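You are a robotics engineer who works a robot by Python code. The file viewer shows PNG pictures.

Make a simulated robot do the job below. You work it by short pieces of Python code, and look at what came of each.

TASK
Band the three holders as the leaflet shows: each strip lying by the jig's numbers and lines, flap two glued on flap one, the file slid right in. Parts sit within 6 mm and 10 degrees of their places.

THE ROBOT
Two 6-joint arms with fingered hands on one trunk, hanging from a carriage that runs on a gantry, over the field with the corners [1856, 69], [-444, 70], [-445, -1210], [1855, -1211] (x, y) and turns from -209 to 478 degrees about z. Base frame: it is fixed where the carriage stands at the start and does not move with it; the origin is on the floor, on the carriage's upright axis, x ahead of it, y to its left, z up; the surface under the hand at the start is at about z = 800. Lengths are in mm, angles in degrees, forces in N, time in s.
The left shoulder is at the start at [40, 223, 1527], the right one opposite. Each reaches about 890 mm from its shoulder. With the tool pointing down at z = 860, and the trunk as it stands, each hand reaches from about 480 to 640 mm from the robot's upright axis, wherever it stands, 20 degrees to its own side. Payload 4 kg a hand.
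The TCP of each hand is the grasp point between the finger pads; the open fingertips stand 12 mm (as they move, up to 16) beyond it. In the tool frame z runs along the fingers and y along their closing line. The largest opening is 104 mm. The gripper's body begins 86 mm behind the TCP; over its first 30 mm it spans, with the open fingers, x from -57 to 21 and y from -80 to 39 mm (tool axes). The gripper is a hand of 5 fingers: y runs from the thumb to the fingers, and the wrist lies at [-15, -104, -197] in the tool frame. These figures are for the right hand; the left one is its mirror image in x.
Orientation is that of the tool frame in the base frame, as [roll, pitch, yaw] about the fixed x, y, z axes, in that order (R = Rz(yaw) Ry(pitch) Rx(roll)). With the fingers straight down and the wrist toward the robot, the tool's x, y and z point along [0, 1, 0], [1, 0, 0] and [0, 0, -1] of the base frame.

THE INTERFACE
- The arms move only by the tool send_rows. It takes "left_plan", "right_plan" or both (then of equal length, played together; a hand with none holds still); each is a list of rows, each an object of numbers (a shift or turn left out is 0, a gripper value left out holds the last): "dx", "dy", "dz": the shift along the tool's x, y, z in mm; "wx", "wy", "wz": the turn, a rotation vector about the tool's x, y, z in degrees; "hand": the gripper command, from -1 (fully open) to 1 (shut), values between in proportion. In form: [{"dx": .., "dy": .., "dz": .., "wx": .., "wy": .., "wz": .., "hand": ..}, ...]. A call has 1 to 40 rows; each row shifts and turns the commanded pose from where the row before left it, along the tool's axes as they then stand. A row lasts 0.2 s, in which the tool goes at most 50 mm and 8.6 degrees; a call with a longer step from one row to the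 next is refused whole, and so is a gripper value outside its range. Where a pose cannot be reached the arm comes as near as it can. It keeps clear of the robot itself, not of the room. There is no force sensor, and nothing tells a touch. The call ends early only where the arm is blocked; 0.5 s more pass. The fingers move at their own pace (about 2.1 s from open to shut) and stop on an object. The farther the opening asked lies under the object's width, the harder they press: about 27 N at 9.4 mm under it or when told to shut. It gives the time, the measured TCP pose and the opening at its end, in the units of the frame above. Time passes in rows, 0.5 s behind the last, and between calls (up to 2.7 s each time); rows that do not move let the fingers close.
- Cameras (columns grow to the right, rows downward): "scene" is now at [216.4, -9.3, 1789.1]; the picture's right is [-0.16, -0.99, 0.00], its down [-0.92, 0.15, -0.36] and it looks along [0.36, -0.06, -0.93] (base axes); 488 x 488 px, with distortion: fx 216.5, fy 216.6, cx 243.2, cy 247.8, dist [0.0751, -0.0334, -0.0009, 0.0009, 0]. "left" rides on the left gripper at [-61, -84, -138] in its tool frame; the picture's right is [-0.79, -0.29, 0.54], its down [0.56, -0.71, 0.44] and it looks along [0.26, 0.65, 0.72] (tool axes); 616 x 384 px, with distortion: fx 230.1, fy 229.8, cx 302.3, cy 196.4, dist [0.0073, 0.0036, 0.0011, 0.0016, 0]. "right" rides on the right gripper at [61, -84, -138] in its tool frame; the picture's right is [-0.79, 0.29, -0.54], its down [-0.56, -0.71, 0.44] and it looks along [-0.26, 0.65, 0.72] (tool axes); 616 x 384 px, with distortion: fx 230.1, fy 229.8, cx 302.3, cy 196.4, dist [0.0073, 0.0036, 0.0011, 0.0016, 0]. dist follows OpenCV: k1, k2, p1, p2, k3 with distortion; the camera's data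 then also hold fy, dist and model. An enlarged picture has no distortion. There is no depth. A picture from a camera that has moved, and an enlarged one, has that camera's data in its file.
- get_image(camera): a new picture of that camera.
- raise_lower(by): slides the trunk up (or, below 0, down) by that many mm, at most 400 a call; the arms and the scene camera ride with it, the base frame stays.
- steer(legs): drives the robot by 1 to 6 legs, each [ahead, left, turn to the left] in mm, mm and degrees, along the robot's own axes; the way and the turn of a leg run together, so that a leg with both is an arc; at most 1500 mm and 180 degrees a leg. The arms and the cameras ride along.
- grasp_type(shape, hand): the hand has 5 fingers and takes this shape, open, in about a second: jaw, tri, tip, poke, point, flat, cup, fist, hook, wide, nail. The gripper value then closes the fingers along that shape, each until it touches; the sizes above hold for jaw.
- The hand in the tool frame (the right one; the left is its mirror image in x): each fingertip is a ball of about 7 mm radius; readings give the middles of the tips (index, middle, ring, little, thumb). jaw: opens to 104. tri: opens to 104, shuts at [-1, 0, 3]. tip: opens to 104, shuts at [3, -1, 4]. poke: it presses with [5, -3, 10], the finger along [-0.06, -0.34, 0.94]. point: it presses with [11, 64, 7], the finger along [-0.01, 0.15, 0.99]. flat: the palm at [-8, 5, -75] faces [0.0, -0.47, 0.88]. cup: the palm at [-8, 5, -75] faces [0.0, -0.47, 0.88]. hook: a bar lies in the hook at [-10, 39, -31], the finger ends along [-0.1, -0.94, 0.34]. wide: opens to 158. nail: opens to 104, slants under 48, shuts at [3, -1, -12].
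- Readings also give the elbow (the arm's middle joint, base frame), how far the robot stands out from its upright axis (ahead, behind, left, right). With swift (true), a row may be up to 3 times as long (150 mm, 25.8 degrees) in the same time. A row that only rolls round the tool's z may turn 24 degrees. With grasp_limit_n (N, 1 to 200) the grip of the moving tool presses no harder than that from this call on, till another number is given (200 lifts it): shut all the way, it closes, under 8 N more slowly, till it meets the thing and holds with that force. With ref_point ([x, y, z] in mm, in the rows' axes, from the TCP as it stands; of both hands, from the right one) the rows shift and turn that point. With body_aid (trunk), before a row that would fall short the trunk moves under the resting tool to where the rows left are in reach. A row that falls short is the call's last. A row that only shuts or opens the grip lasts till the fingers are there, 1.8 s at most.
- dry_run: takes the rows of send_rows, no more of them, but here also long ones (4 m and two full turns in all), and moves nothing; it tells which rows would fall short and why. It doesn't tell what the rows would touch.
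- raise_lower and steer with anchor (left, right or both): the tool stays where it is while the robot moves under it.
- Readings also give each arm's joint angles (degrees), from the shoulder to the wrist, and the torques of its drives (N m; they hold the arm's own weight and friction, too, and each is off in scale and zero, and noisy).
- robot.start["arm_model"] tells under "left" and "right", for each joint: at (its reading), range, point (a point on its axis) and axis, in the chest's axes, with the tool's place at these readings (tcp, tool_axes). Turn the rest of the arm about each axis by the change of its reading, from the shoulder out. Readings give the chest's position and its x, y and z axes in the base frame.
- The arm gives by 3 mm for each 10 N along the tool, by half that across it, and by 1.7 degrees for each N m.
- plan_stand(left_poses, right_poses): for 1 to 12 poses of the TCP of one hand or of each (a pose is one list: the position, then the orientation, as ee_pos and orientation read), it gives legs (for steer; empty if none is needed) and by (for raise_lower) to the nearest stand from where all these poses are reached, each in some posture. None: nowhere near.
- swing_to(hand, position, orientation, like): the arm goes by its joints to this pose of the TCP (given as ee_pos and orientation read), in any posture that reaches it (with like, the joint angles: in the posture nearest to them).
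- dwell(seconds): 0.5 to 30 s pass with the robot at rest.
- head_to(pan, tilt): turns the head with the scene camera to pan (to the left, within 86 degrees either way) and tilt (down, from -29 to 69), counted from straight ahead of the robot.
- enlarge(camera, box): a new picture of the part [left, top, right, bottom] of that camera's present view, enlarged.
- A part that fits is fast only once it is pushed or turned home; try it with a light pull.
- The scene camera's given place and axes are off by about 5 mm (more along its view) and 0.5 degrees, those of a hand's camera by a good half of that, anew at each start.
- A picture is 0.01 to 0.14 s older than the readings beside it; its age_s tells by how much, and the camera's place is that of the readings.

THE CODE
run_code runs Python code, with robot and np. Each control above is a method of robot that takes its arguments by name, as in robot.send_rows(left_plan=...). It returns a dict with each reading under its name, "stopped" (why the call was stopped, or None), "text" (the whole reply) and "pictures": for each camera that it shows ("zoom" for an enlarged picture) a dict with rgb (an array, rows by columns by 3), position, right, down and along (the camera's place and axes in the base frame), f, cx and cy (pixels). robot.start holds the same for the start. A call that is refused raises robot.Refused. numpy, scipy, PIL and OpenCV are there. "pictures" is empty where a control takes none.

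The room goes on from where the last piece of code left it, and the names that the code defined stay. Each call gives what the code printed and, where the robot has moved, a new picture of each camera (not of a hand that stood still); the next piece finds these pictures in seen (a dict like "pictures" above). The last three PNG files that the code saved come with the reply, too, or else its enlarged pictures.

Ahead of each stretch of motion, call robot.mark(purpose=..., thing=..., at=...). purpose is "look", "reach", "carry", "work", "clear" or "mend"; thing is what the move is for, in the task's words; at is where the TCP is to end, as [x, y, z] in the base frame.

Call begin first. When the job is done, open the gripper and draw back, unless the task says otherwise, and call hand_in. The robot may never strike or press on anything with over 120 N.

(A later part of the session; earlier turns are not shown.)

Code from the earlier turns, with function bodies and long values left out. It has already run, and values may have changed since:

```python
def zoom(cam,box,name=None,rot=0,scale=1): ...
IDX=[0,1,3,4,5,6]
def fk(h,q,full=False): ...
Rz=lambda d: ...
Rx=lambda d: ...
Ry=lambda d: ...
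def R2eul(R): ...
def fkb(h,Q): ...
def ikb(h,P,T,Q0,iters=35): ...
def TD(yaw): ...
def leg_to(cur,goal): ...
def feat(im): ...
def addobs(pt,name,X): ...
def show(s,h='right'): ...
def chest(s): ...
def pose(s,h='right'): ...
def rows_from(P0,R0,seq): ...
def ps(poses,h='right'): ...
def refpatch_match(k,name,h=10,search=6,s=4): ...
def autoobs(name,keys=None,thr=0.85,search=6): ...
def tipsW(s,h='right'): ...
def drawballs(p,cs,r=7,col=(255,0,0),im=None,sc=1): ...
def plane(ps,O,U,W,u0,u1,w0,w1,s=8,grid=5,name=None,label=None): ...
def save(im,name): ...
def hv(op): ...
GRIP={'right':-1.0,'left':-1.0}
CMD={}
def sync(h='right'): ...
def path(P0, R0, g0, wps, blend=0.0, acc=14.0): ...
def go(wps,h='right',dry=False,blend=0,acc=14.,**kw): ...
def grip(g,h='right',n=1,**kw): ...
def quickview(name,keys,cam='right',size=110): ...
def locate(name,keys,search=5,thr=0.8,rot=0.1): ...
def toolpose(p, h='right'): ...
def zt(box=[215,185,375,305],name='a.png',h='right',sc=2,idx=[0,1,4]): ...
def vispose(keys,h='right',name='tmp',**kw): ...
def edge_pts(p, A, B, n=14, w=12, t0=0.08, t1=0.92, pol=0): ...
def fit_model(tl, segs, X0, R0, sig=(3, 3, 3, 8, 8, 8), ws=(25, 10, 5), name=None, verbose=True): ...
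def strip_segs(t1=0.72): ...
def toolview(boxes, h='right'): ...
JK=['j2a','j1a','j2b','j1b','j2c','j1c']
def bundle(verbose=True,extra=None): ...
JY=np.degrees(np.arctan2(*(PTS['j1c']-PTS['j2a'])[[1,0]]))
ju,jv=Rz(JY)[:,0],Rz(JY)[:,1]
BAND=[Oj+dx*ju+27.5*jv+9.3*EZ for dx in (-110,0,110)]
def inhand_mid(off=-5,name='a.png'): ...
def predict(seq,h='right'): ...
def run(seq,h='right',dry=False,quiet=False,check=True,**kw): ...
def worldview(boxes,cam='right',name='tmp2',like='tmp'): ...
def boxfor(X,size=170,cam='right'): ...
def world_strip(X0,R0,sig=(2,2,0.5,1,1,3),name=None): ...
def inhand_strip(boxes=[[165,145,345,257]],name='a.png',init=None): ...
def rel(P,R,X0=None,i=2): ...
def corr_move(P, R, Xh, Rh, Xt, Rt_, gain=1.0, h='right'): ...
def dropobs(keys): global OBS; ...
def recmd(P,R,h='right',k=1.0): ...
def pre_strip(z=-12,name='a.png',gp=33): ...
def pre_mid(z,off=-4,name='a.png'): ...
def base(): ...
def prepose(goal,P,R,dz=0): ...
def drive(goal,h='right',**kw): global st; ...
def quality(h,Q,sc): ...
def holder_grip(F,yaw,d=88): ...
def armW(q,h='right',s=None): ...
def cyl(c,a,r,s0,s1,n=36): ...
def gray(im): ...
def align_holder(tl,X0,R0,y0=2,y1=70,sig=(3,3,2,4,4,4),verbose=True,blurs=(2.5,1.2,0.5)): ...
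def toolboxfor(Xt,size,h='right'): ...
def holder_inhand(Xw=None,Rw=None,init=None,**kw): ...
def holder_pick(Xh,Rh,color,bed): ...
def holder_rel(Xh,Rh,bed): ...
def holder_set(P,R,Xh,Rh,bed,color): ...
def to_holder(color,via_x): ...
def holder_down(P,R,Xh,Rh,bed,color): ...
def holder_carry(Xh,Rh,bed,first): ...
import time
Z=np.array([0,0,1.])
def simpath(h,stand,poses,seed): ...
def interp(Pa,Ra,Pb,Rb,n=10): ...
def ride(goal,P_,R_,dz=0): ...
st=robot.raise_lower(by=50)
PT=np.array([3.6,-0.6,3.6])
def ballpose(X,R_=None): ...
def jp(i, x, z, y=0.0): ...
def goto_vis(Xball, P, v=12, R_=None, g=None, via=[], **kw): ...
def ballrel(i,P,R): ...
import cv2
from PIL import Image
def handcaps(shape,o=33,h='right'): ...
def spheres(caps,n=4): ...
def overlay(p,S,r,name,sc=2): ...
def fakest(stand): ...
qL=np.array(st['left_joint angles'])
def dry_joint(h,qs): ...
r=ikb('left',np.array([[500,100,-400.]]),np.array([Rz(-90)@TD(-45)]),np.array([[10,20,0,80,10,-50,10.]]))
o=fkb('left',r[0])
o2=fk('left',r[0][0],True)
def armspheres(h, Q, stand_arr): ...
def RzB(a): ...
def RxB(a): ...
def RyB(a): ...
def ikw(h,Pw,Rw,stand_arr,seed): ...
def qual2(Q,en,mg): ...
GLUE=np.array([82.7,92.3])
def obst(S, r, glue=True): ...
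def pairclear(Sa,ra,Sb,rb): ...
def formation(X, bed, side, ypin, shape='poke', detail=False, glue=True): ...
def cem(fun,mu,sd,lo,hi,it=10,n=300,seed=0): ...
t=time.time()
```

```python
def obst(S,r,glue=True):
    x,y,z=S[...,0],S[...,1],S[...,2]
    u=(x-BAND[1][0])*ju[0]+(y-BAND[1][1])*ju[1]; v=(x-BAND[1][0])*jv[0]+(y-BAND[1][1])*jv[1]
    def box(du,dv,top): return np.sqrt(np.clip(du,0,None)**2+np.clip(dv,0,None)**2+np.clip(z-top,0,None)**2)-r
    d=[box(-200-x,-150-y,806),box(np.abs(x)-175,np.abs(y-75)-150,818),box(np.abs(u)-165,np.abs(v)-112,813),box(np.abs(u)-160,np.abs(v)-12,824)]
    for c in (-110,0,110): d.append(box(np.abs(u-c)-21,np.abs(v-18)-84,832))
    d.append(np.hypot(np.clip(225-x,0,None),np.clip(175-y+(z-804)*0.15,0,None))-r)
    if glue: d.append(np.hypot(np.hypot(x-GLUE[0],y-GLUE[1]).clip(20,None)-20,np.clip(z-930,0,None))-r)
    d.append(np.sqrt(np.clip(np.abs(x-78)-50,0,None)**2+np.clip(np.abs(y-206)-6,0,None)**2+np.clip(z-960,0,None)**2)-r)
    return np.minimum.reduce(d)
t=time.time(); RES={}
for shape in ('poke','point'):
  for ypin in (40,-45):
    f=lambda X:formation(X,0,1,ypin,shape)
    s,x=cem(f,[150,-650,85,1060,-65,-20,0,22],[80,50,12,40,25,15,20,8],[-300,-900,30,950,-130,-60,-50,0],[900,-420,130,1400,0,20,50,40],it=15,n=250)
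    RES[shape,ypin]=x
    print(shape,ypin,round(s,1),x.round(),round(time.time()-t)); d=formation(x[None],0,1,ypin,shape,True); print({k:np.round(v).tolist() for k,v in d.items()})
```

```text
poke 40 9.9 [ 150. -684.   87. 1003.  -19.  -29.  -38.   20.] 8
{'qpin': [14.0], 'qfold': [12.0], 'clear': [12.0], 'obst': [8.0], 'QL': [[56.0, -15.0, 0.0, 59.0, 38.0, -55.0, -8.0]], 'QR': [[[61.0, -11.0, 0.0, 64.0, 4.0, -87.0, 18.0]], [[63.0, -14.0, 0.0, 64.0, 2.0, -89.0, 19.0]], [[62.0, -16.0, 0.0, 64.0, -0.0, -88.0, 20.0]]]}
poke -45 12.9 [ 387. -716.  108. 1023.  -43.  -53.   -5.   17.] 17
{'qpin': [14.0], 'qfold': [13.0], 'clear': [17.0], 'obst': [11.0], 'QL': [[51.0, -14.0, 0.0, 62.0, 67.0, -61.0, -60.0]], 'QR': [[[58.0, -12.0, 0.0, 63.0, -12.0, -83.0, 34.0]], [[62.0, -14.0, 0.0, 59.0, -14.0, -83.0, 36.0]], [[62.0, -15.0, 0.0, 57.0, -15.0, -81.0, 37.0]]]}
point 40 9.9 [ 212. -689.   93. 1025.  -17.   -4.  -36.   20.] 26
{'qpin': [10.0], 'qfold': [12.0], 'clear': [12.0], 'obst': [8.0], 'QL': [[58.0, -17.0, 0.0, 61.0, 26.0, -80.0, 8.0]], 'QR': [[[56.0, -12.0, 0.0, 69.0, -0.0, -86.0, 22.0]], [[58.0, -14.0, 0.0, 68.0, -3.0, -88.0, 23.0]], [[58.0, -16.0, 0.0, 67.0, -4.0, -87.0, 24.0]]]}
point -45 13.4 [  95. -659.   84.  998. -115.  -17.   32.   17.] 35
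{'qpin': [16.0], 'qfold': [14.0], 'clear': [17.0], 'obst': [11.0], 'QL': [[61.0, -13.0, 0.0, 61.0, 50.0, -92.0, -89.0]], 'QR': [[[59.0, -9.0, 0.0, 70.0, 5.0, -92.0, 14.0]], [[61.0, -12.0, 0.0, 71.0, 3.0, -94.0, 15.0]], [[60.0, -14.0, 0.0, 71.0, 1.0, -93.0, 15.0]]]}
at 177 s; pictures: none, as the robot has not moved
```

```python
def formation(X,bed,side,ypin,shape='poke',detail=False,glue=True):
    n=len(X); stand=X[:,:4]
    hf,hp=('right','left') if side>0 else ('left','right')
    RL=RzB(X[:,4])@TD(0)@RxB(X[:,5])@RyB(X[:,6])
    tipL={'poke':np.array([5.4,-0.6,3.4]),'point':np.array([11,63,0.])}[shape]*np.array([-side,1,1])
    PL=jp(bed,0,837,ypin)-RL@tipL
    QL,en,mg=ikw(hp,PL,RL,stand,[45,-10,0,65,30*side*(1),-60,-30*side]); qL_=qual2(QL,en,mg)
    SL,rL=spheres(handcaps(shape,0,hp),3); keep=np.linalg.norm(SL-tipL,axis=1)>25
    SLw=PL[:,None]+np.einsum('nij,mj->nmi',RL,SL)
    A,ra=armspheres(hp,QL,stand)
    big=rL>15
    ob=np.minimum(obst(SLw[:,keep&big],rL[keep&big],glue).min(1),obst(A,ra,glue).min(1))
    of=obst(SLw[:,keep&~big],rL[keep&~big],glue).min(1)
    SLw=np.concatenate([SLw,A],1); rL=np.r_[rL,ra]
    RR=Rz(JY)@RyB(X[:,7]*side)@TD(-10.5*side)@Rx(-1.7)
    qs=[];cl=[];QR=[]
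    for (x,z,o) in ((42,820.5,33),(20,848,10),(0,838,2)):
        PR=jp(bed,x*side,z)-RR@(PT*np.array([side,1,1]))
        Q,en,mg=ikw(hf,PR,RR,stand,[50,-10,0,65,0,-80,25*side]); qs.append(qual2(Q,en,mg)); QR.append(Q)
        SR,rR=spheres(handcaps('tip',o,hf),3); keep=SR[:,2]<-30; big=rR>15
        SRw=PR[:,None]+np.einsum('nij,mj->nmi',RR,SR)
        A,ra=armspheres(hf,Q,stand)
        ob=np.minimum(ob,np.minimum(obst(SRw[:,keep&big],rR[keep&big],glue).min(1),obst(A,ra,glue).min(1)))
        of=np.minimum(of,obst(SRw[:,keep&~big],rR[keep&~big],glue).min(1))
        cl.append(pairclear(SLw,rL,np.concatenate([SRw,A],1),np.r_[rR,ra]))
    qR_=np.minimum.reduce(qs); cl=np.minimum.reduce(cl)
    if detail: return dict(qpin=qL_,qfold=qR_,clear=cl,obst=ob,obfing=of,QL=QL,QR=np.array(QR))
    return np.minimum.reduce([qL_,qR_,cl*0.7,ob*0.5,of*1.2])
t=time.time()
for ypin in (-45,-52):
    f=lambda X:formation(X,0,1,ypin)
    s,x=cem(f,[380,-710,107,1030,-45,-47,-5,18],[50,30,8,30,12,7,10,6],[-300,-900,30,950,-130,-60,-50,0],[900,-420,130,1400,0,20,50,40],it=16,n=250)
    RES['f1',ypin]=x
    print(ypin,round(s,1),x.round(),round(time.time()-t)); d=formation(x[None],0,1,ypin,'poke',True); print({k:np.round(v).tolist() for k,v in d.items()})
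def mirror(x,bed):
    d=np.r_[x[:2],0]-BAND[bed]; u,v=d@ju,d@jv; p=BAND[bed]-ju*u+jv*v
    return np.array([p[0],p[1],2*(90+JY)-x[2],x[3],2*JY-x[4],x[5],-x[6],x[7]])
xm=mirror(x,0); print(xm.round()); d=formation(xm[None],0,-1,-52,'poke',True); print({k:np.round(v).tolist() for k,v in d.items()})
```

```text
-45 9.4 [ 457. -690.  114.  968.  -33.  -48.  -13.   20.] 8
{'qpin': [15.0], 'qfold': [11.0], 'clear': [13.0], 'obst': [19.0], 'obfing': [8.0], 'QL': [[56.0, -15.0, 0.0, 65.0, 60.0, -68.0, -45.0]], 'QR': [[[60.0, -13.0, 0.0, 69.0, -15.0, -90.0, 40.0]], [[65.0, -15.0, 0.0, 64.0, -16.0, -91.0, 42.0]], [[65.0, -16.0, 0.0, 61.0, -17.0, -88.0, 43.0]]]}
-52 11.6 [ 440. -699.  114.  959.  -12.  -36.  -38.   19.] 16
{'qpin': [12.0], 'qfold': [14.0], 'clear': [17.0], 'obst': [23.0], 'obfing': [10.0], 'QL': [[57.0, -16.0, 0.0, 64.0, 54.0, -68.0, -21.0]], 'QR': [[[62.0, -12.0, 0.0, 67.0, -14.0, -91.0, 38.0]], [[67.0, -13.0, 0.0, 63.0, -15.0, -91.0, 40.0]], [[67.0, -15.0, 0.0, 59.0, -17.0, -89.0, 42.0]]]}
[ 206. -721.   77.  959.   23.  -36.   38.   19.]
{'qpin': [12.0], 'qfold': [14.0], 'clear': [17.0], 'obst': [22.0], 'obfing': [11.0], 'QL': [[57.0, -16.0, 0.0, 64.0, 54.0, -68.0, -21.0]], 'QR': [[[62.0, -12.0, 0.0, 67.0, -14.0, -91.0, 38.0]], [[67.0, -14.0, 0.0, 63.0, -15.0, -91.0, 40.0]], [[67.0, -15.0, 0.0, 59.0, -17.0, -89.0, 42.0]]]}
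at 177 s; pictures: none, as the robot has not moved
```

```python
def form_poses(x,side):
    RL=Rz(x[4])@TD(0)@Rx(x[5])@Ry(x[6]); RR=Rz(JY)@Ry(x[7]*side)@TD(-10.5*side)@Rx(-1.7)
    return RL,RR
def bodyspheres(h,P_,R_,stand,shape,o,seed):
    sa=np.array([stand],float)
    Q,en,mg=ikw(h,P_[None],R_[None],sa,seed)
    S,r=spheres(handcaps(shape,o,h),3); A,ra=armspheres(h,Q,sa)
    return np.vstack([P_+S@R_.T,A[0]]),np.r_[r,ra],Q[0],qual2(Q,en,mg)[0]
def draw(sets,name,c=(300,0),s=1.6):
    W=1000;H=760
    im=np.full((H+460,W,3),255,np.uint8)
    f=lambda x,y:(int(W/2+(x-c[0])*s),int(260-(y-c[1]-60)*s))
    g=lambda x,z:(int(W/2+(x-c[0])*s),int(H+420-(z-790)*s))
    cv2.line(im,f(-300,-150),f(900,-150),(0,0,0),1); cv2.line(im,f(235,178),f(620,178),(0,0,0),2); cv2.line(im,g(-300,804),g(900,804),(0,0,0),1)
    cv2.circle(im,f(*GLUE),int(20*s),(150,80,0),2); cv2.rectangle(im,g(GLUE[0]-15,809),g(GLUE[0]+15,930),(150,80,0),2)
    cv2.line(im,f(30,203),f(125,210),(150,80,0),3)
    for i in range(3):
        pts=np.array([f(*jp(i,a,0,b)[:2]) for a,b in ((-15,-64),(15,-64),(15,93),(-15,93))]); cv2.polylines(im,[pts],True,(0,150,0),2)
        pts=np.array([f(*jp(i,a,0,b)[:2]) for a,b in ((-50,-10),(50,-10),(50,10),(-50,10))]); cv2.polylines(im,[pts],True,(200,150,0),1)
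        cv2.rectangle(im,g(BAND[i][0]-15,813),g(BAND[i][0]+15,830),(0,150,0),2)
    for S,r,col in sets:
        for X,rr in zip(S,r):
            if f(X[0],X[1])[1]<H: cv2.circle(im,f(X[0],X[1]),int(rr*s),col,1)
            cv2.circle(im,g(X[0],X[2]),int(rr*s),col,1)
    Image.fromarray(im).save(name)
f=lambda X:formation(X,0,1,-47)
s,x=cem(f,RES['f1',-52],[20,15,4,20,6,4,5,3],[-300,-900,30,970,-130,-60,-50,0],[900,-420,130,1400,0,20,50,40],it=14,n=200)
print(s,x.round()); d=formation(x[None],0,1,-47,'poke',True); print({k:np.round(v).tolist() for k,v in d.items()})
F1=x.round(); RL,RR=form_poses(F1,1)
TIPL=np.array([-5.4,-0.6,3.4])
print('finger dir',RL@np.array([0.06,-0.34,0.94]))
a=bodyspheres('left',jp(0,0,837,-47)-RL@TIPL,RL,F1[:4],'poke',0,[55,-15,0,65,50,-68,-20])
b_=bodyspheres('right',ballpose(jp(0,0,838),RR),RR,F1[:4],'tip',2,[60,-12,0,65,-14,-90,38])
draw([(a[0],a[1],(0,0,255)),(b_[0],b_[1],(255,0,0))],'a.png')
```

```text
10.000958538314189 [ 483. -693.  117.  970.   -2.  -35.  -45.   20.]
{'qpin': [14.0], 'qfold': [13.0], 'clear': [14.0], 'obst': [20.0], 'obfing': [8.0], 'QL': [[57.0, -15.0, 0.0, 60.0, 56.0, -64.0, -18.0]], 'QR': [[[61.0, -12.0, 0.0, 66.0, -16.0, -89.0, 42.0]], [[66.0, -14.0, 0.0, 62.0, -17.0, -89.0, 44.0]], [[66.0, -15.0, 0.0, 58.0, -18.0, -87.0, 46.0]]]}
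finger dir [ 0.63  0.11 -0.77]
at 177 s; pictures: a.png
```

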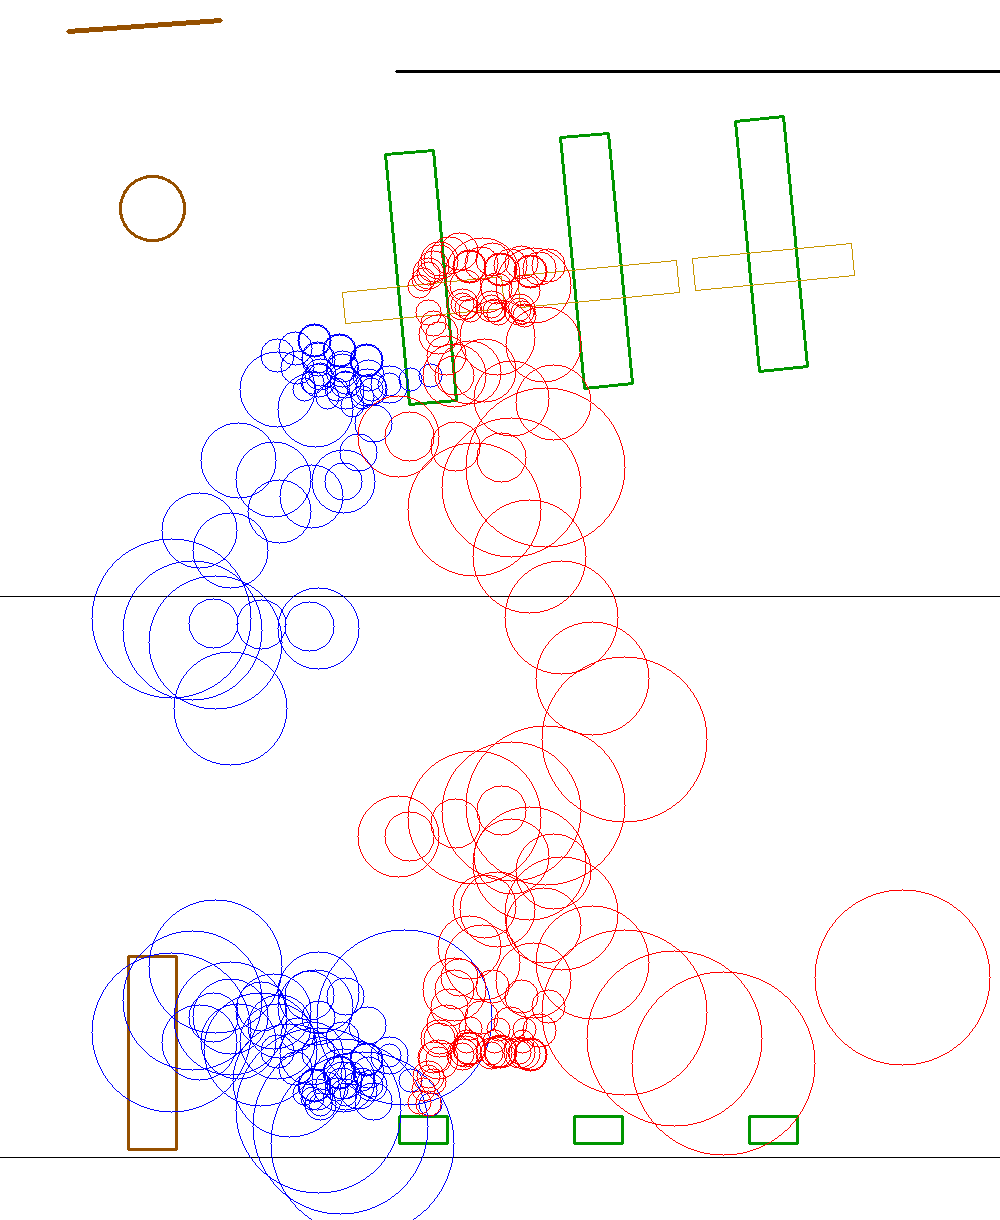

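```python
F1=np.array([445,-697,114,970,-12,-35,-37,20.]); YP=-48
d=formation(F1[None],0,1,YP,'poke',True); print({k:np.round(v).tolist() for k,v in d.items()})
RL,RR=form_poses(F1,1)
def stand_for(F,bed): return np.array([F[0]+110*bed*ju[0],F[1]+110*bed*ju[1],F[2],F[3]])
S2=stand_for(F1,2); print(S2)
Ph=ballpose(jp(2,42,845,1.5),RR)
def sim_stands(h,P_,R_,stands,seed,n=6):
    q=np.array(seed,float); out=[]
    for a,b in zip(stands[:-1],stands[1:]):
        for t in np.linspace(0,1,n)[1:]:
            s_=np.array(a)*(1-t)+np.array(b)*t
            Q,en,mg=ikw(h,P_[None],R_[None],s_[None],q); q=Q[0]
            A,ra=armspheres(h,Q,s_[None])
            out.append(np.r_[s_,q[IDX],qual2(Q,en,mg)[0],obst(A,ra).min()])
    return np.array(out)
np.set_printoptions(linewidth=160)
s0=[29.5,-560.8,110.4,1327]
for mid in ([300,-560,112],[250,-600,110]):
    print(sim_stands('right',Ph,RR,[s0,mid+[1327],mid+[970],S2],st['right_joint angles']).round())
print(sim_stands('right',Ph,RR,[s0,s0[:3]+[970],S2],st['right_joint angles'],n=8).round())
```

```text
{'qpin': [12.0], 'qfold': [14.0], 'clear': [13.0], 'obst': [26.0], 'obfing': [8.0], 'QL': [[57.0, -16.0, 0.0, 62.0, 53.0, -68.0, -21.0]], 'QR': [[[60.0, -12.0, 0.0, 68.0, -13.0, -90.0, 39.0]], [[65.0, -13.0, 0.0, 64.0, -15.0, -91.0, 41.0]], [[65.0, -15.0, 0.0, 61.0, -16.0, -88.0, 42.0]]]}
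[ 664.01 -676.16  114.    970.  ]
[[  84. -561.  111. 1327.  -10.   58.   78.   72.  -35.   15.   20.  174.]
 [ 138. -560.  111. 1327.  -11.   54.   86.   57.  -37.   28.   24.  170.]
 [ 192. -560.  111. 1327.   -9.   48.   91.   46.  -42.   35.   30.  167.]
 [ 246. -560.  112. 1327.   -6.   40.   95.   36.  -48.   39.   36.  166.]
 [ 300. -560.  112. 1327.   -3.   32.   97.   27.  -54.   39.   38.  166.]
 [ 300. -560.  112. 1256.   -3.   40.  108.   31.  -62.   47.   27.  151.]
 [ 300. -560.  112. 1184.   -3.   50.  116.   37.  -67.   55.   19.  128.]
 [ 300. -560.  112. 1113.   -1.   63.  122.   45.  -69.   64.   13.  119.]
 [ 300. -560.  112. 1041.   -2.   82.  125.   57.  -62.   74.   -4.  144.]
 [ 300. -560.  112.  970.    5.   93.  125.   69.  -61.   75.  -15.  146.]
 [ 373. -583.  112.  970.  -18.  128.  122.   66.  -28.  103.  -50.  152.]
 [ 446. -606.  113.  970.  -28.  147.  116.   59.  -16.  125.  -69.  150.]
 [ 518. -630.  113.  970.  -35.  147.  109.   53.   -9.  143.  -65.  124.]
 [ 591. -653.  114.  970.  -41.  147.  101.   45.   -4.  160.  -80.  102.]
 [ 664. -676.  114.  970.  -47.  147.   94.   41.   -2.  172.  -97.   83.]]
[[  74. -569.  110. 1327.   -6.   57.   74.   73.  -38.   10.   21.  175.]
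 [ 118. -576.  110. 1327.   -4.   52.   79.   62.  -40.   19.   26.  173.]
 [ 162. -584.  110. 1327.   -1.   47.   82.   52.  -45.   24.   31.  171.]
 [ 206. -592.  110. 1327.    2.   41.   84.   44.  -49.   27.   37.  170.]
 [ 250. -600.  110. 1327.    6.   34.   85.   36.  -53.   29.   41.  170.]
 [ 250. -600.  110. 1256.    5.   41.   96.   38.  -60.   36.   37.  164.]
 [ 250. -600.  110. 1184.    6.   48.  104.   43.  -67.   43.   30.  137.]
 [ 250. -600.  110. 1113.   10.   56.  109.   49.  -72.   48.   22.  114.]
 [ 250. -600.  110. 1041.   17.   61.  111.   56.  -79.   51.   17.   87.]
 [ 250. -600.  110.  970.   30.   60.  111.   58.  -91.   50.   17.   43.]
 [ 333. -615.  111.  970.   41.   36.  109.   37. -107.   44.    1.   -6.]
 [ 416. -630.  112.  970.   48.   18.  104.   18. -111.   37.   -3.  -12.]
 [ 498. -646.  112.  970.   53.    5.   95.    3. -108.   34.    0.   -0.]
 [ 581. -661.  113.  970.   57.   -5.   83.   -7. -101.   35.    7.   21.]
 [ 664. -676.  114.  970.   63.  -11.   67.  -13.  -92.   39.   16.   49.]]
[[  30. -561.  110. 1276.  -16.   71.   76.   92.  -33.    7.    7.  175.]
 [  30. -561.  110. 1225.  -41.   98.   77.  146.  -17.  -17.  -20.  180.]
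 [  30. -561.  110. 1174.  -41.  105.   69.  162.  -27.  -27.  -55.  165.]
 [  30. -561.  110. 1123.  -17.   93.   78.  112.  -39.    9.  -59.  159.]
 [  30. -561.  110. 1072.  -18.  102.   78.  119.  -42.   11.  -61.  144.]
 [  30. -561.  110. 1021.    8.   88.   82.   94.  -63.   22.  -63.  151.]
 [  30. -561.  110.  970.    1.  103.   79.  110.  -60.   19.  -61.  157.]
 [ 120. -577.  111.  970.    7.   96.  101.   91.  -61.   44.  -62.  171.]
 [ 211. -594.  111.  970.   17.   78.  111.   72.  -74.   54.  -55.  102.]
 [ 301. -610.  112.  970.   35.   49.  112.   49. -100.   50.    8.   14.]
 [ 392. -627.  112.  970.   45.   25.  107.   25. -111.   41.   -3.  -14.]
 [ 483. -643.  113.  970.   51.    8.   97.    6. -109.   35.   -1.   -5.]
 [ 573. -660.  113.  970.   57.   -4.   85.   -6. -102.   35.    6.   18.]
 [ 664. -676.  114.  970.   63.  -11.   67.  -13.  -92.   39.   16.   49.]]
at 177 s; pictures: none, as the robot has not moved
```

```python
res=[]
t=time.time()
for mx in (380,450,520):
  for my in (-610,-650,-690):
    for hd in (110,118):
        mid=[mx,my,hd]
        o=sim_stands('right',Ph,RR,[s0,mid+[1327],mid+[970],S2],st['right_joint angles'],n=4)
        res.append((min(o[:,10].min(),o[:,11].min()*0.4),mid,o[:,10].min(),o[:,11].min()))
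res.sort(key=lambda r:-r[0])
for r in res[:6]: print(r)
print(sim_stands('right',Ph,RR,[s0,res[0][1]+[1327],res[0][1]+[970],S2],st['right_joint angles'],n=5).round(),time.time()-t)
```

```text
(np.float64(6.741740413609648), [450, -690, 110], np.float64(6.741740413609648), np.float64(23.334370079635903))
(np.float64(5.925489756683859), [380, -690, 110], np.float64(5.925489756683859), np.float64(19.79339263012629))
(np.float64(5.23917861794083), [520, -690, 110], np.float64(5.23917861794083), np.float64(33.29927259940487))
(np.float64(4.558797542615224), [520, -690, 118], np.float64(4.558797542615224), np.float64(11.513878510964005))
(np.float64(3.4743630873702784), [520, -650, 110], np.float64(3.4743630873702784), np.float64(11.529250408287659))
(np.float64(2.8266062933842138), [380, -690, 118], np.float64(3.1587486714664976), np.float64(7.066515733460534))
[[ 135. -593.  110. 1327.    1.   49.   77.   58.  -44.   18.   29.  173.]
 [ 240. -625.  110. 1327.   12.   34.   78.   38.  -53.   24.   34.  171.]
 [ 345. -658.  110. 1327.   22.   19.   72.   22.  -56.   25.   28.  171.]
 [ 450. -690.  110. 1327.   34.    7.   57.    9.  -51.   27.   13.  170.]
 [ 450. -690.  110. 1238.   35.    8.   72.    9.  -67.   29.   28.  146.]
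 [ 450. -690.  110. 1148.   39.    9.   80.    9.  -80.   30.   28.   97.]
 [ 450. -690.  110. 1059.   47.    9.   84.    9.  -92.   31.   16.   56.]
 [ 450. -690.  110.  970.   57.    9.   83.    9. -101.   31.    7.   23.]
 [ 504. -687.  111.  970.   58.    3.   82.    3. -100.   32.    8.   25.]
 [ 557. -683.  112.  970.   60.   -2.   78.   -3.  -98.   34.   10.   31.]
 [ 611. -680.  113.  970.   61.   -7.   74.   -9.  -96.   36.   12.   39.]
 [ 664. -676.  114.  970.   63.  -11.   67.  -13.  -92.   39.   16.   49.]] 1.0623376369476318
at 177 s; pictures: none, as the robot has not moved
```

```python
for z in (1020,1070,1120):
    f=lambda X:formation(X,0,1,-49)
    x0=F1.copy(); x0[3]=z
    s,x=cem(f,x0,[40,25,6,0.01,10,6,8,3],[-300,-900,30,z-1,-130,-60,-50,0],[900,-420,130,z+1,10,20,50,40],it=14,n=200)
    RES['z',z]=x
    print(z,round(s,1),x.round()); d=formation(x[None],0,1,-49,'poke',True); print({k:np.round(v).tolist() for k,v in d.items()})
```

```text
1020 11.6 [ 569. -667.  125. 1020.   10.  -29.  -48.   19.]
{'qpin': [12.0], 'qfold': [12.0], 'clear': [17.0], 'obst': [24.0], 'obfing': [10.0], 'QL': [[55.0, -16.0, 0.0, 56.0, 53.0, -60.0, -17.0]], 'QR': [[[56.0, -13.0, 0.0, 66.0, -22.0, -85.0, 49.0]], [[61.0, -14.0, 0.0, 61.0, -23.0, -86.0, 50.0]], [[62.0, -16.0, 0.0, 56.0, -25.0, -82.0, 53.0]]]}
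1070 11.1 [ 496. -683.  118. 1070.    2.  -32.  -46.   19.]
{'qpin': [11.0], 'qfold': [12.0], 'clear': [16.0], 'obst': [22.0], 'obfing': [9.0], 'QL': [[50.0, -15.0, 0.0, 57.0, 58.0, -59.0, -25.0]], 'QR': [[[51.0, -13.0, 0.0, 67.0, -19.0, -80.0, 44.0]], [[55.0, -15.0, 0.0, 64.0, -20.0, -81.0, 45.0]], [[56.0, -16.0, 0.0, 59.0, -22.0, -78.0, 47.0]]]}
1120 10.8 [ 456. -697.  114. 1120.   -3.  -36.  -40.   19.]
{'qpin': [11.0], 'qfold': [11.0], 'clear': [16.0], 'obst': [22.0], 'obfing': [9.0], 'QL': [[46.0, -14.0, 0.0, 55.0, 60.0, -54.0, -36.0]], 'QR': [[[48.0, -12.0, 0.0, 62.0, -16.0, -72.0, 42.0]], [[52.0, -14.0, 0.0, 60.0, -18.0, -74.0, 43.0]], [[53.0, -16.0, 0.0, 55.0, -20.0, -71.0, 45.0]]]}
at 177 s; pictures: none, as the robot has not moved
```

```python
F1=np.array([468,-688,115,1080,-3,-34,-42,19.]); YP=-49
d=formation(F1[None],0,1,YP,'poke',True); print({k:np.round(v).tolist() for k,v in d.items()})
RL,RR=form_poses(F1,1); S2=stand_for(F1,2); print(S2)
Ph=ballpose(jp(2,42,845,1.5),RR)
for mid in ([480,-660,112],[560,-640,114]):
    print(sim_stands('right',Ph,RR,[s0,mid+[1327],mid+[1080],S2],st['right_joint angles'],n=4).round())
# left hand's way at the final stand
fs=fakest(S2); aL=armW(qL,'left',fs); print(aL[0],R2eul(aL[1]))
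PLh=jp(2,0,857,YP)-RL@TIPL
sa=S2[None]; Qe,en,mg=ikw('left',PLh[None],RL[None],sa,[50,-15,0,57,58,-59,-25]); print(Qe,qual2(Qe,en,mg))
SRr=bodyspheres('right',Ph,RR,S2,'tip',33,[51,-13,0,67,-19,-80,44])
def joint_path(h,qs,stand,shape,o,other=None,n=8):
    fs=fakest(stand); out=[]; seq=[]
    for a,b in zip(qs[:-1],qs[1:]):
        for t in np.linspace(0,1,n+1)[1:]:
            q=np.array(a)*(1-t)+np.array(b)*t; w=armW(q,h,fs)
            S,r=spheres(handcaps(shape,o,h),3); A,ra=armspheres(h,q[None],np.array([stand],float))
            S=np.vstack([w[0]+S@w[1].T,A[0]]); r=np.r_[r,ra]
            c=pairclear(S[None],r,other[0][None],other[1])[0] if other is not None else 0
            out.append(np.r_[q[IDX],w[0],obst(S[None],r).min(),c]); seq.append((w[0],w[1]))
    return np.array(out),seq
o,_=joint_path('left',[qL,Qe[0]],S2,'poke',0,SRr,n=12); print(o.round())
```

```text
{'qpin': [11.0], 'qfold': [10.0], 'clear': [15.0], 'obst': [23.0], 'obfing': [9.0], 'QL': [[48.0, -14.0, 0.0, 60.0, 57.0, -59.0, -28.0]], 'QR': [[[50.0, -13.0, 0.0, 66.0, -17.0, -78.0, 41.0]], [[54.0, -15.0, 0.0, 63.0, -19.0, -80.0, 43.0]], [[55.0, -17.0, 0.0, 59.0, -21.0, -77.0, 45.0]]]}
[ 687.01 -667.16  115.   1080.  ]
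[[ 180. -594.  111. 1327.    0.   45.   83.   48.  -46.   26.   33.  170.]
 [ 330. -627.  111. 1327.   14.   23.   82.   23.  -57.   30.   38.  169.]
 [ 480. -660.  112. 1327.   27.    5.   67.    4.  -56.   32.   23.  168.]
 [ 480. -660.  112. 1245.   29.    6.   80.    4.  -70.   33.   36.  135.]
 [ 480. -660.  112. 1162.   34.    6.   88.    4.  -82.   33.   26.   89.]
 [ 480. -660.  112. 1080.   41.    7.   92.    5.  -94.   33.   14.   48.]
 [ 549. -662.  113. 1080.   44.   -1.   86.   -4.  -91.   34.   17.   58.]
 [ 618. -665.  114. 1080.   48.   -8.   78.  -11.  -87.   36.   21.   72.]
 [ 687. -667.  115. 1080.   52.  -13.   67.  -17.  -81.   41.   16.   88.]]
[[ 206. -587.  112. 1327.   -2.   43.   87.   43.  -47.   31.   35.  168.]
 [ 383. -614.  113. 1327.   12.   18.   86.   16.  -59.   34.   42.  168.]
 [ 560. -640.  114. 1327.   27.   -2.   67.   -7.  -55.   38.   23.  166.]
 [ 560. -640.  114. 1245.   29.   -3.   80.   -6.  -70.   36.   23.  133.]
 [ 560. -640.  114. 1162.   34.   -3.   88.   -6.  -82.   35.   26.   88.]
 [ 560. -640.  114. 1080.   41.   -3.   92.   -6.  -94.   34.   14.   48.]
 [ 602. -649.  114. 1080.   45.   -7.   84.  -11.  -90.   35.   18.   60.]
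 [ 645. -658.  115. 1080.   48.  -11.   76.  -14.  -86.   38.   19.   74.]
 [ 687. -667.  115. 1080.   52.  -13.   67.  -17.  -81.   41.   16.   88.]]
[ 260.59 -524.02  673.49] [-179.96    0.05 -154.98]
[[ 48.13 -14.8    0.    62.44  55.21 -60.53 -25.21]] [10.29]
[[ -28.   27.  135.   14.  -67.   21.  248. -494.  653.  303.  343.]
 [ -21.   23.  128.   18.  -67.   17.  240. -459.  637.  270.  343.]
 [ -14.   19.  122.   21.  -66.   13.  237. -418.  626.  233.  341.]
 [  -7.   15.  115.   25.  -66.    9.  240. -372.  621.  191.  335.]
 [  -0.   12.  109.   29.  -65.    4.  248. -322.  623.  145.  324.]
 [   7.    8.  102.   33.  -64.    0.  262. -268.  633.   96.  305.]
 [  14.    4.   95.   36.  -64.   -4.  282. -214.  652.   45.  282.]
 [  21.    0.   89.   40.  -63.   -8.  308. -160.  679.   -8.  257.]
 [  27.   -3.   82.   44.  -62.  -13.  340. -109.  714.  -24.  229.]
 [  34.   -7.   76.   48.  -62.  -17.  378.  -63.  756.  -22.  170.]
 [  41.  -11.   69.   51.  -61.  -21.  421.  -23.  804.  -12.   97.]
 [  48.  -15.   62.   55.  -61.  -25.  470.    8.  856.   17.   29.]]
at 177 s; pictures: none, as the robot has not moved
```

```python
robot.mark(purpose='reach',thing='flap one of the yellow strip',at=[float(v) for v in Ph.round()])
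Pc,Rc=CMD['right']
go([dict(p=Pc+Z*10,R=Rc,v=10),dict(p=Ph+Z*4,R=RR,v=10,w=7)],blend=5)
def drive_a(goal,anchor):
    global st
    st=robot.steer(legs=[leg_to(base(),goal)],anchor=anchor)
    print('base',base(),st['stopped'],st['right_ee_pos'],st['right_joint angles'])
    sync('left');sync('right')
print(leg_to(base(),(520,-650,113)))
drive_a((520,-650,113),'right')
```

```text
stopped: None | t 178.0 | pos [517.4, 59.9, 849.2] ori [-178.3, -18.8, 174.3] open 33.8 tip
   q [-7.5, 60.9, 0.0, 69.2, 83.6, -36.2, 1.6] chest [32.4, -560.5, 1327.2] tips [[7.8, 23.5, 4.5], [-10.6, -3.3, -46.7], [-25.9, -7.6, -54.6], [-42.0, -9.8, -61.2], [0.0, -24.6, 2.9]]
   rows 4 meas-cmd [ 0.03 -1.37 -2.04] rot [ 0.19  0.11 -0.11]
[-263.74578887773373, -423.1944356718032, 2.700000000000003]
base [ 520.4 -648.1  112.5] None [521.2, 63.4, 849.6] [26.6, 1.1, 0.0, 68.8, -1.9, -56.2, 34.9]
at 188 s; pictures: scene, right, left
```

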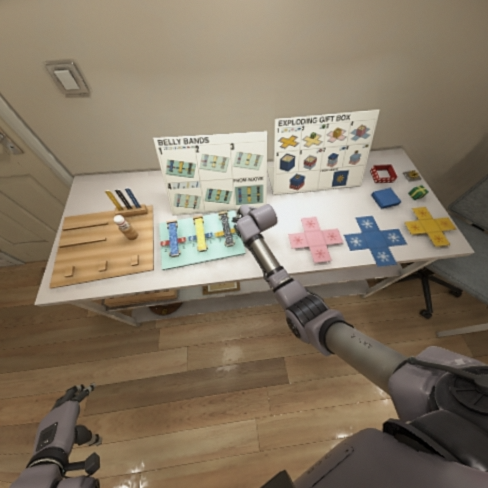

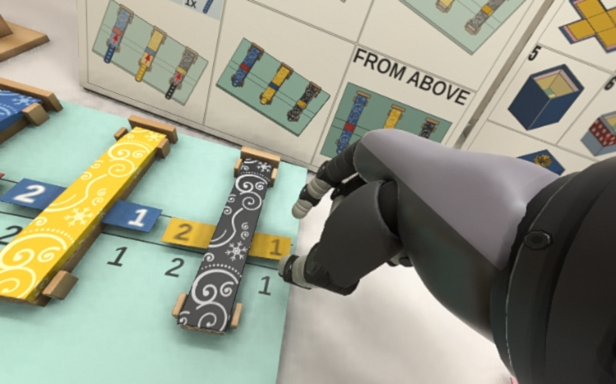

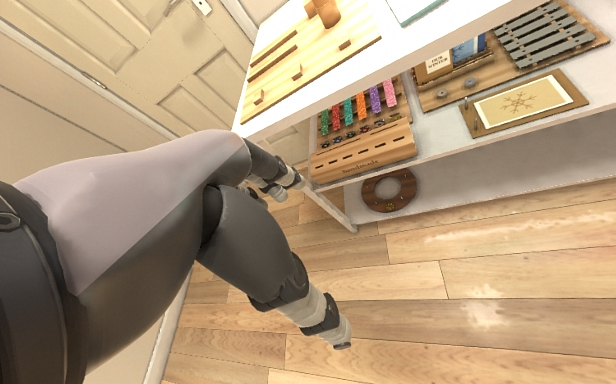

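```python
st=robot.raise_lower(by=1080-st['chest position'][2],anchor='right'); sync('left');sync('right')
print(st['stopped'],st['chest position'],st['right_ee_pos'],st['right_joint angles'])
drive_a(tuple(S2[:3]),'right')
def curstand(): return np.array([st['chest position'][0],st['chest position'][1],base()[2],st['chest position'][2]])
print(curstand(), st['left_ee_pos'])
qL=np.array(st['left_joint angles']); SS=curstand()
Qe,en,mg=ikw('left',PLh[None],RL[None],SS[None],[50,-15,0,57,58,-59,-25]); print(Qe,qual2(Qe,en,mg))
SRr=bodyspheres('right',*CMD['right'],SS,'tip',33,st['right_joint angles'])
o,_=joint_path('left',[qL,[15,22,0,130,20,-80,10],[44,0,0,96,42,-78,-12],Qe[0]],SS,'poke',0,SRr,n=5); print(o.round())
```

```text
None [521.6, -647.0, 1080.6] [521.3, 62.1, 849.9] [40.9, 1.4, 0.0, 92.8, -1.2, -94.4, 33.5]
base [ 686.6 -669.7  114.8] None [523.0, 60.6, 849.8] [51.9, -13.1, 0.0, 67.6, -17.4, -81.3, 41.0]
[ 686.6 -667.   114.8 1081.8] [260.6, -523.1, 675.1]
[[ 47.84 -14.62   0.    62.69  55.27 -60.46 -25.24]] [10.46]
[[ -24.   29.  139.   12.  -70.   22.  237. -474.  700.  287.  331.]
 [ -15.   27.  137.   14.  -73.   19.  216. -427.  734.  246.  325.]
 [  -5.   25.  135.   16.  -75.   16.  197. -382.  775.  213.  322.]
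 [   5.   24.  132.   18.  -78.   13.  183. -341.  824.  181.  319.]
 [  15.   22.  130.   20.  -80.   10.  173. -305.  880.  160.  319.]
 [  21.   18.  123.   24.  -80.    6.  181. -263.  880.  124.  312.]
 [  27.   13.  116.   29.  -79.    1.  198. -219.  887.   95.  303.]
 [  32.    9.  110.   33.  -79.   -3.  223. -175.  901.   87.  285.]
 [  38.    4.  103.   38.  -78.   -8.  255. -133.  921.  105.  238.]
 [  44.    0.   96.   42.  -78.  -12.  296.  -94.  949.  126.  185.]
 [  45.   -3.   89.   45.  -74.  -15.  324.  -68.  930.  100.  157.]
 [  46.   -6.   83.   47.  -71.  -17.  356.  -44.  911.   74.  131.]
 [  46.   -9.   76.   50.  -67.  -20.  391.  -23.  893.   53.  108.]
 [  47.  -12.   69.   53.  -64.  -23.  429.   -6.  874.   39.   74.]
 [  48.  -15.   63.   55.  -60.  -25.  470.    8.  856.   17.   34.]]
at 197 s; pictures: scene, left
```

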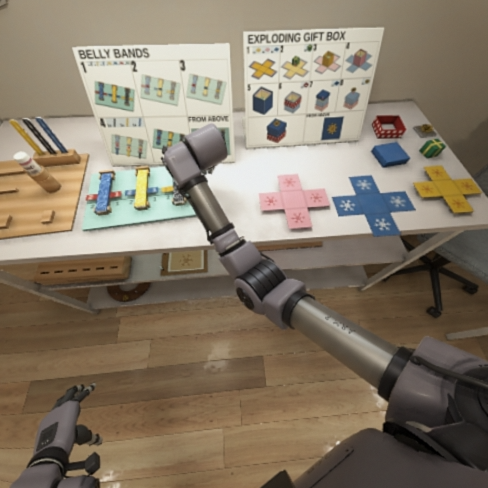

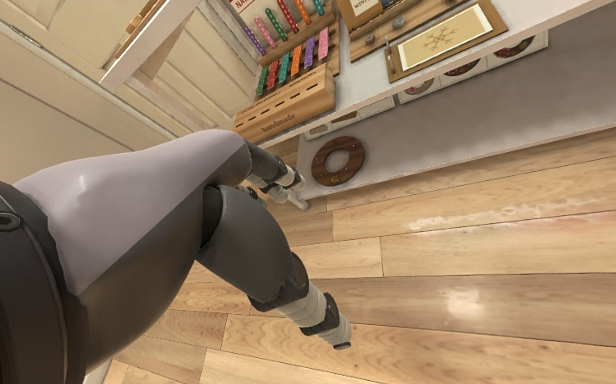

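```python
robot.mark(purpose='reach',thing='black holder',at=[float(v) for v in PLh.round()])
st=robot.grasp_type(shape='poke',hand='left'); sync('left'); GRIP['left']=-1
print(st['left_fingertips'],st['left_opening'])
fs=fakest(SS)
def qpose(h,q,stand):
    w=armW(np.array(q,float),h,fakest(stand)); return w[0],w[1]
vias=[qpose('left',q,SS) for q in ([0,20,0,126,16,-74,14],[29,10,0,112,30,-78,0],[45,-7,0,81,47,-70,-17])]
wps=[dict(p=p_,R=R_,v=48,w=8) for p_,R_ in vias]+[dict(p=PLh,R=RL,v=35,w=8)]
print([v[0] for v in vias])
go(wps,h='left',dry=True,blend=60)
```

```text
[[-5.1, -0.6, 3.0], [10.1, -3.6, -42.2], [25.5, -7.1, -51.5], [41.8, -9.7, -56.6], [-12.7, -0.8, -35.7]] 0.0
[array([ 188.  , -353.01,  746.27]), array([ 211.51, -193.13,  884.16]), array([366.44, -39.27, 897.76])]
q min [-32. -15.   0.  63.  11. -78. -25.   0.] max [ 48.  30.   0. 141.  55. -60.  24.   0.]
19 rows; every row is in reach
left fingertips at the last pose, as now bent (base frame): [[475.0, 7.0, 856.0], [432.0, -6.0, 874.0], [414.0, -7.0, 869.0], [399.0, -4.0, 862.0], [453.0, -12.0, 884.0]]
at 198 s; pictures: scene, left
```

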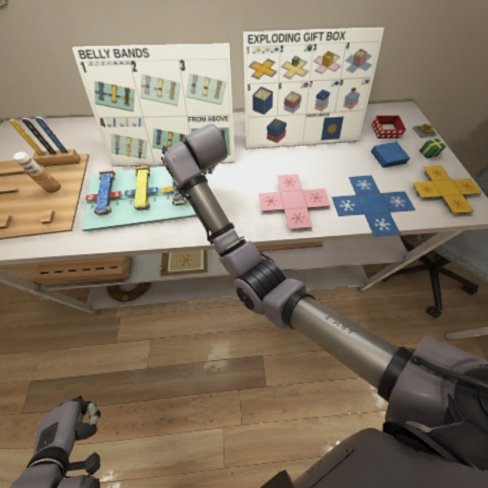

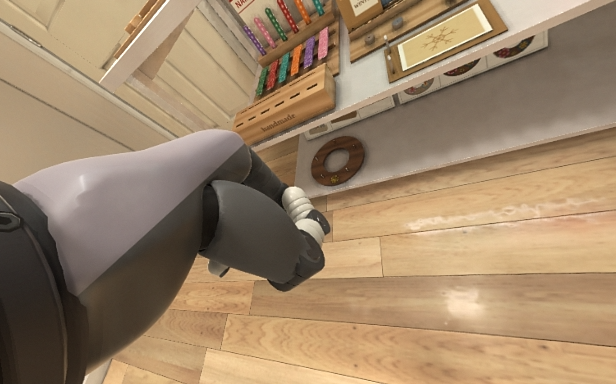

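```python
def check_seq(seq,h,shape,o,other=None,glue=True,verbose=False):
    SS=curstand(); q=np.array(st[h+'_joint angles']); out=[]
    S0,r0=spheres(handcaps(shape,o,h),3)
    for P_,R_,g in seq:
        Q,en,mg=ikw(h,P_[None],R_[None],SS[None],q); q=Q[0]
        A,ra=armspheres(h,Q,SS[None]); S=np.vstack([P_+S0@R_.T,A[0]]); r=np.r_[r0,ra]
        c=pairclear(S[None],r,other[0][None],other[1])[0] if other is not None else 999
        out.append(np.r_[P_,q[IDX],qual2(Q,en,mg)[0],obst(S[None],r,glue).min(),c])
    out=np.array(out)
    if verbose: print(out.round())
    print('min qual %.0f obst %.0f other %.0f'%tuple(out[:,-3:].min(0)))
    return out
seq=path(*CMD['left'],GRIP['left'],wps,60,14.0)
o=check_seq(seq,'left','poke',0,SRr)
if o[:,-2].min()>12 and o[:,-1].min()>20:
    run(seq,'left')
    zt(box=[60,130,400,384],name='a.png')
    zoom('scene',[130,150,220,240],'b.png',scale=2)
```

```text
min qual -6 obst 17 other 34
stopped: None | t 202.6 | pos [471.3, 9.1, 854.9] ori [138.0, 33.8, 150.4] open 0.0 poke
   q [48.0, -14.7, 0.0, 62.4, 55.2, -60.6, -25.1] chest [686.9, -667.2, 1081.8] tips [[-5.1, -0.6, 3.0], [10.1, -3.4, -46.3], [26.0, -7.5, -54.7], [41.9, -9.9, -62.3], [-6.3, -4.1, -41.2]]
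   rows 19 meas-cmd [ 1.79  0.92 -1.53] rot [-0.22  0.   -0.  ]
at 203 s; pictures: scene, left, a.png, b.png
```

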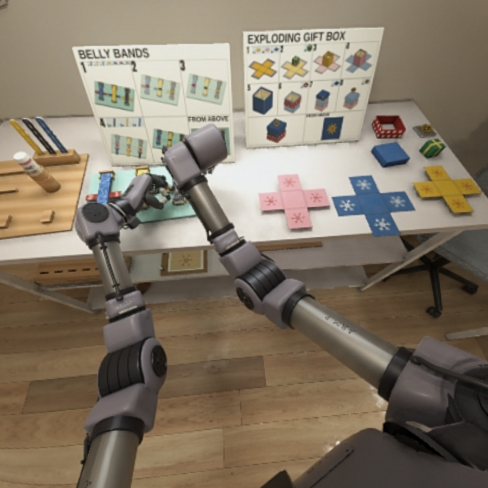

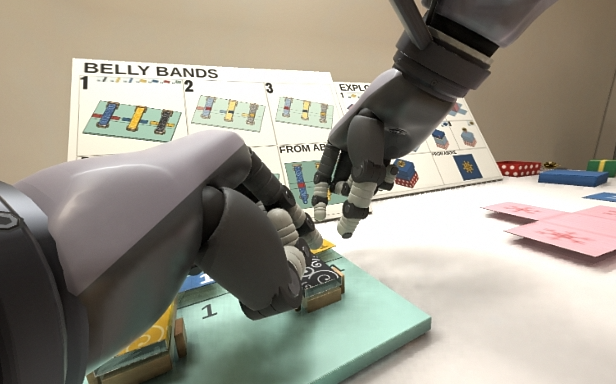

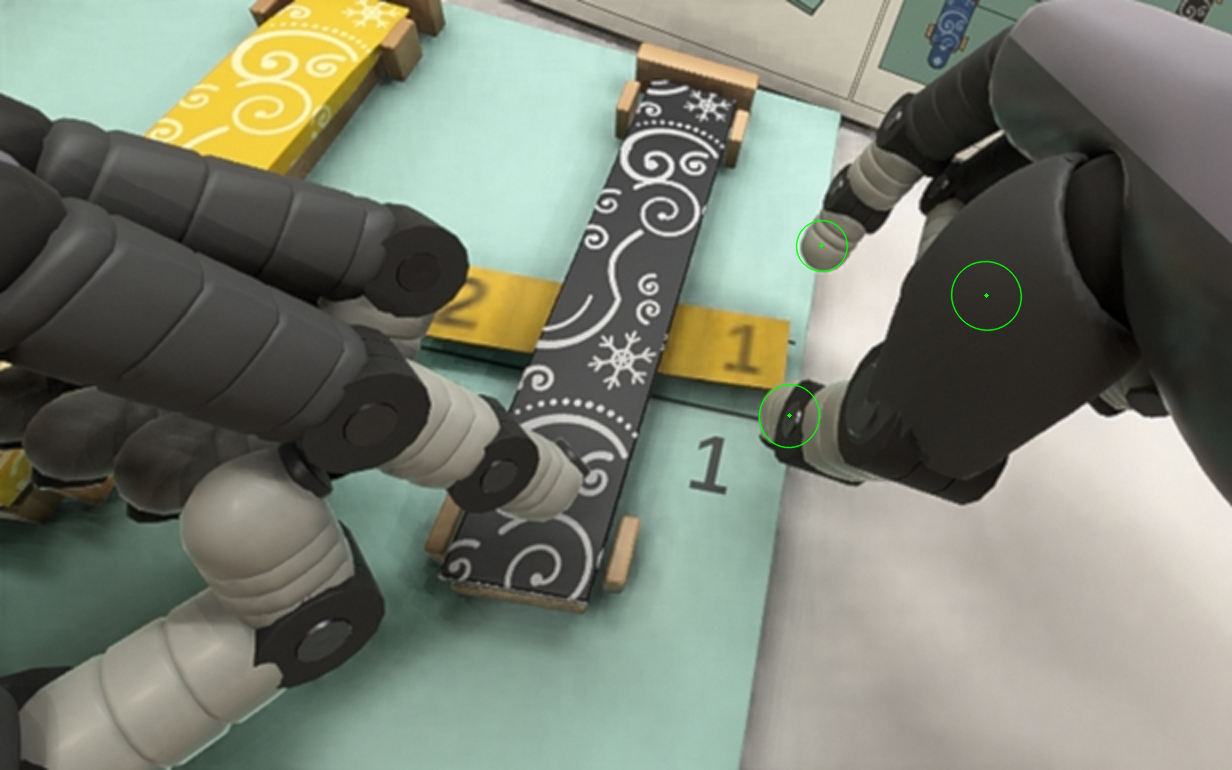

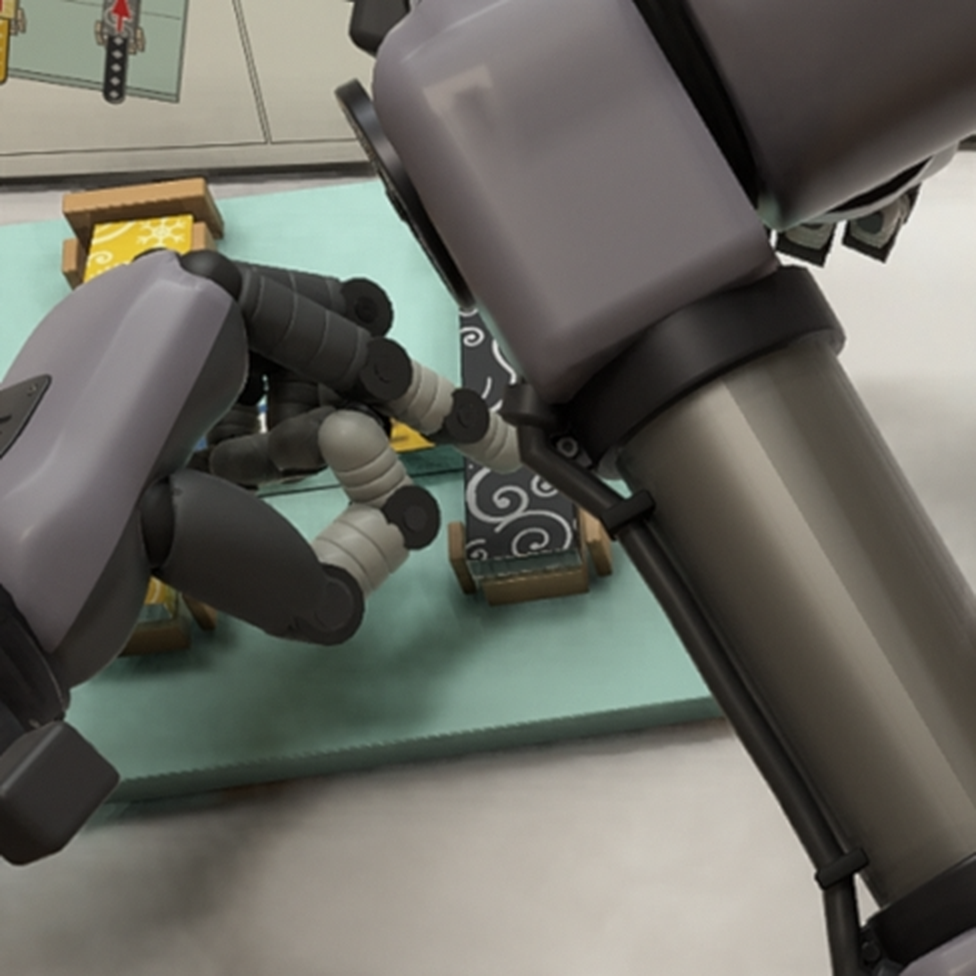

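```python
def run2(sl,sr,dry=False,**kw):
    global st
    n=max(len(sl),len(sr))
    hold=lambda h:[(CMD[h][0],CMD[h][1],GRIP[h])]
    sl=list(sl) or hold('left'); sr=list(sr) or hold('right')
    sl+=[sl[-1]]*(n-len(sl)); sr+=[sr[-1]]*(n-len(sr))
    a=rows_from(*CMD['left'],sl); b=rows_from(*CMD['right'],sr)
    if dry:
        print(robot.dry_run(left_plan=a,right_plan=b)['text'].split('\n')[0]); return
    st=robot.send_rows(left_plan=a,right_plan=b,**kw)
    if st['stopped']:
        print('STOPPED',st['stopped']); sync('left'); sync('right')
    else:
        CMD['left']=(sl[-1][0],sl[-1][1]); CMD['right']=(sr[-1][0],sr[-1][1])
    GRIP['left']=sl[-1][2]; GRIP['right']=sr[-1][2]
    for h in ('left','right'):
        print(h,st[h+'_ee_pos'],'meas-cmd',(np.array(st[h+'_ee_pos'])-CMD[h][0]).round(1),'open',st[h+'_opening'],'tq',st[h+'_joint torques'])
def mk(h,wps,blend=0,acc=14.0): return path(*CMD[h],GRIP[h],wps,blend,acc)
print(type(CMD['right']), st['left_joint torques'])
P,R=vispose(JK); print(ballrel(2,P,R))
offR=P-CMD['right'][0]
PL_,RL_=pose(st,'left'); offL=PL_-CMD['left'][0]; print(offR,offL)
pin=jp(2,0,834.5,-47)-RL@TIPL-offL*0.6
tR=ballpose(jp(2,41,820.9,2.3),RR)-offR
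sl=mk('left',[dict(p=pin+Z*5,v=8),dict(p=pin,v=3)]); sr=mk('right',[dict(p=tR+Z*5,R=RR,v=10),dict(p=tR,R=RR,v=4)])
print(len(sl),len(sr)); run2(sl,sr,dry=True)
# look ahead: is the whole fold in reach with the left finger down?
sr2=sr+[(ballpose(jp(2,x,z,2.3),RR)-offR,RR,hv(2)) for x,z in ((39,833),(32,843),(20,848),(12,849),(4.5,846),(0,838))]
run2(sl,sr2,dry=True)
```

```text
<class 'tuple'> [21.01, -4.83, 0.13, 8.15, 0.42, 0.55, -0.03]
vis [524.15  61.61 848.53] [-178.48  -18.52  173.85] n 1 rms 0.00 read [523.13  61.32 848.4 ] vis-cmd [ 1.15  1.01 -1.27]
[[ 49.25  25.74 846.15]
 [ 47.74 -22.99 846.4 ]]
[ 1.15  1.01 -1.27] [ 1.79  0.92 -1.53]
4 4
every row is in reach
every row is in reach
at 203 s; pictures: scene, 874_zoom.png, 875_zoom.png, 876_zoom.png
```

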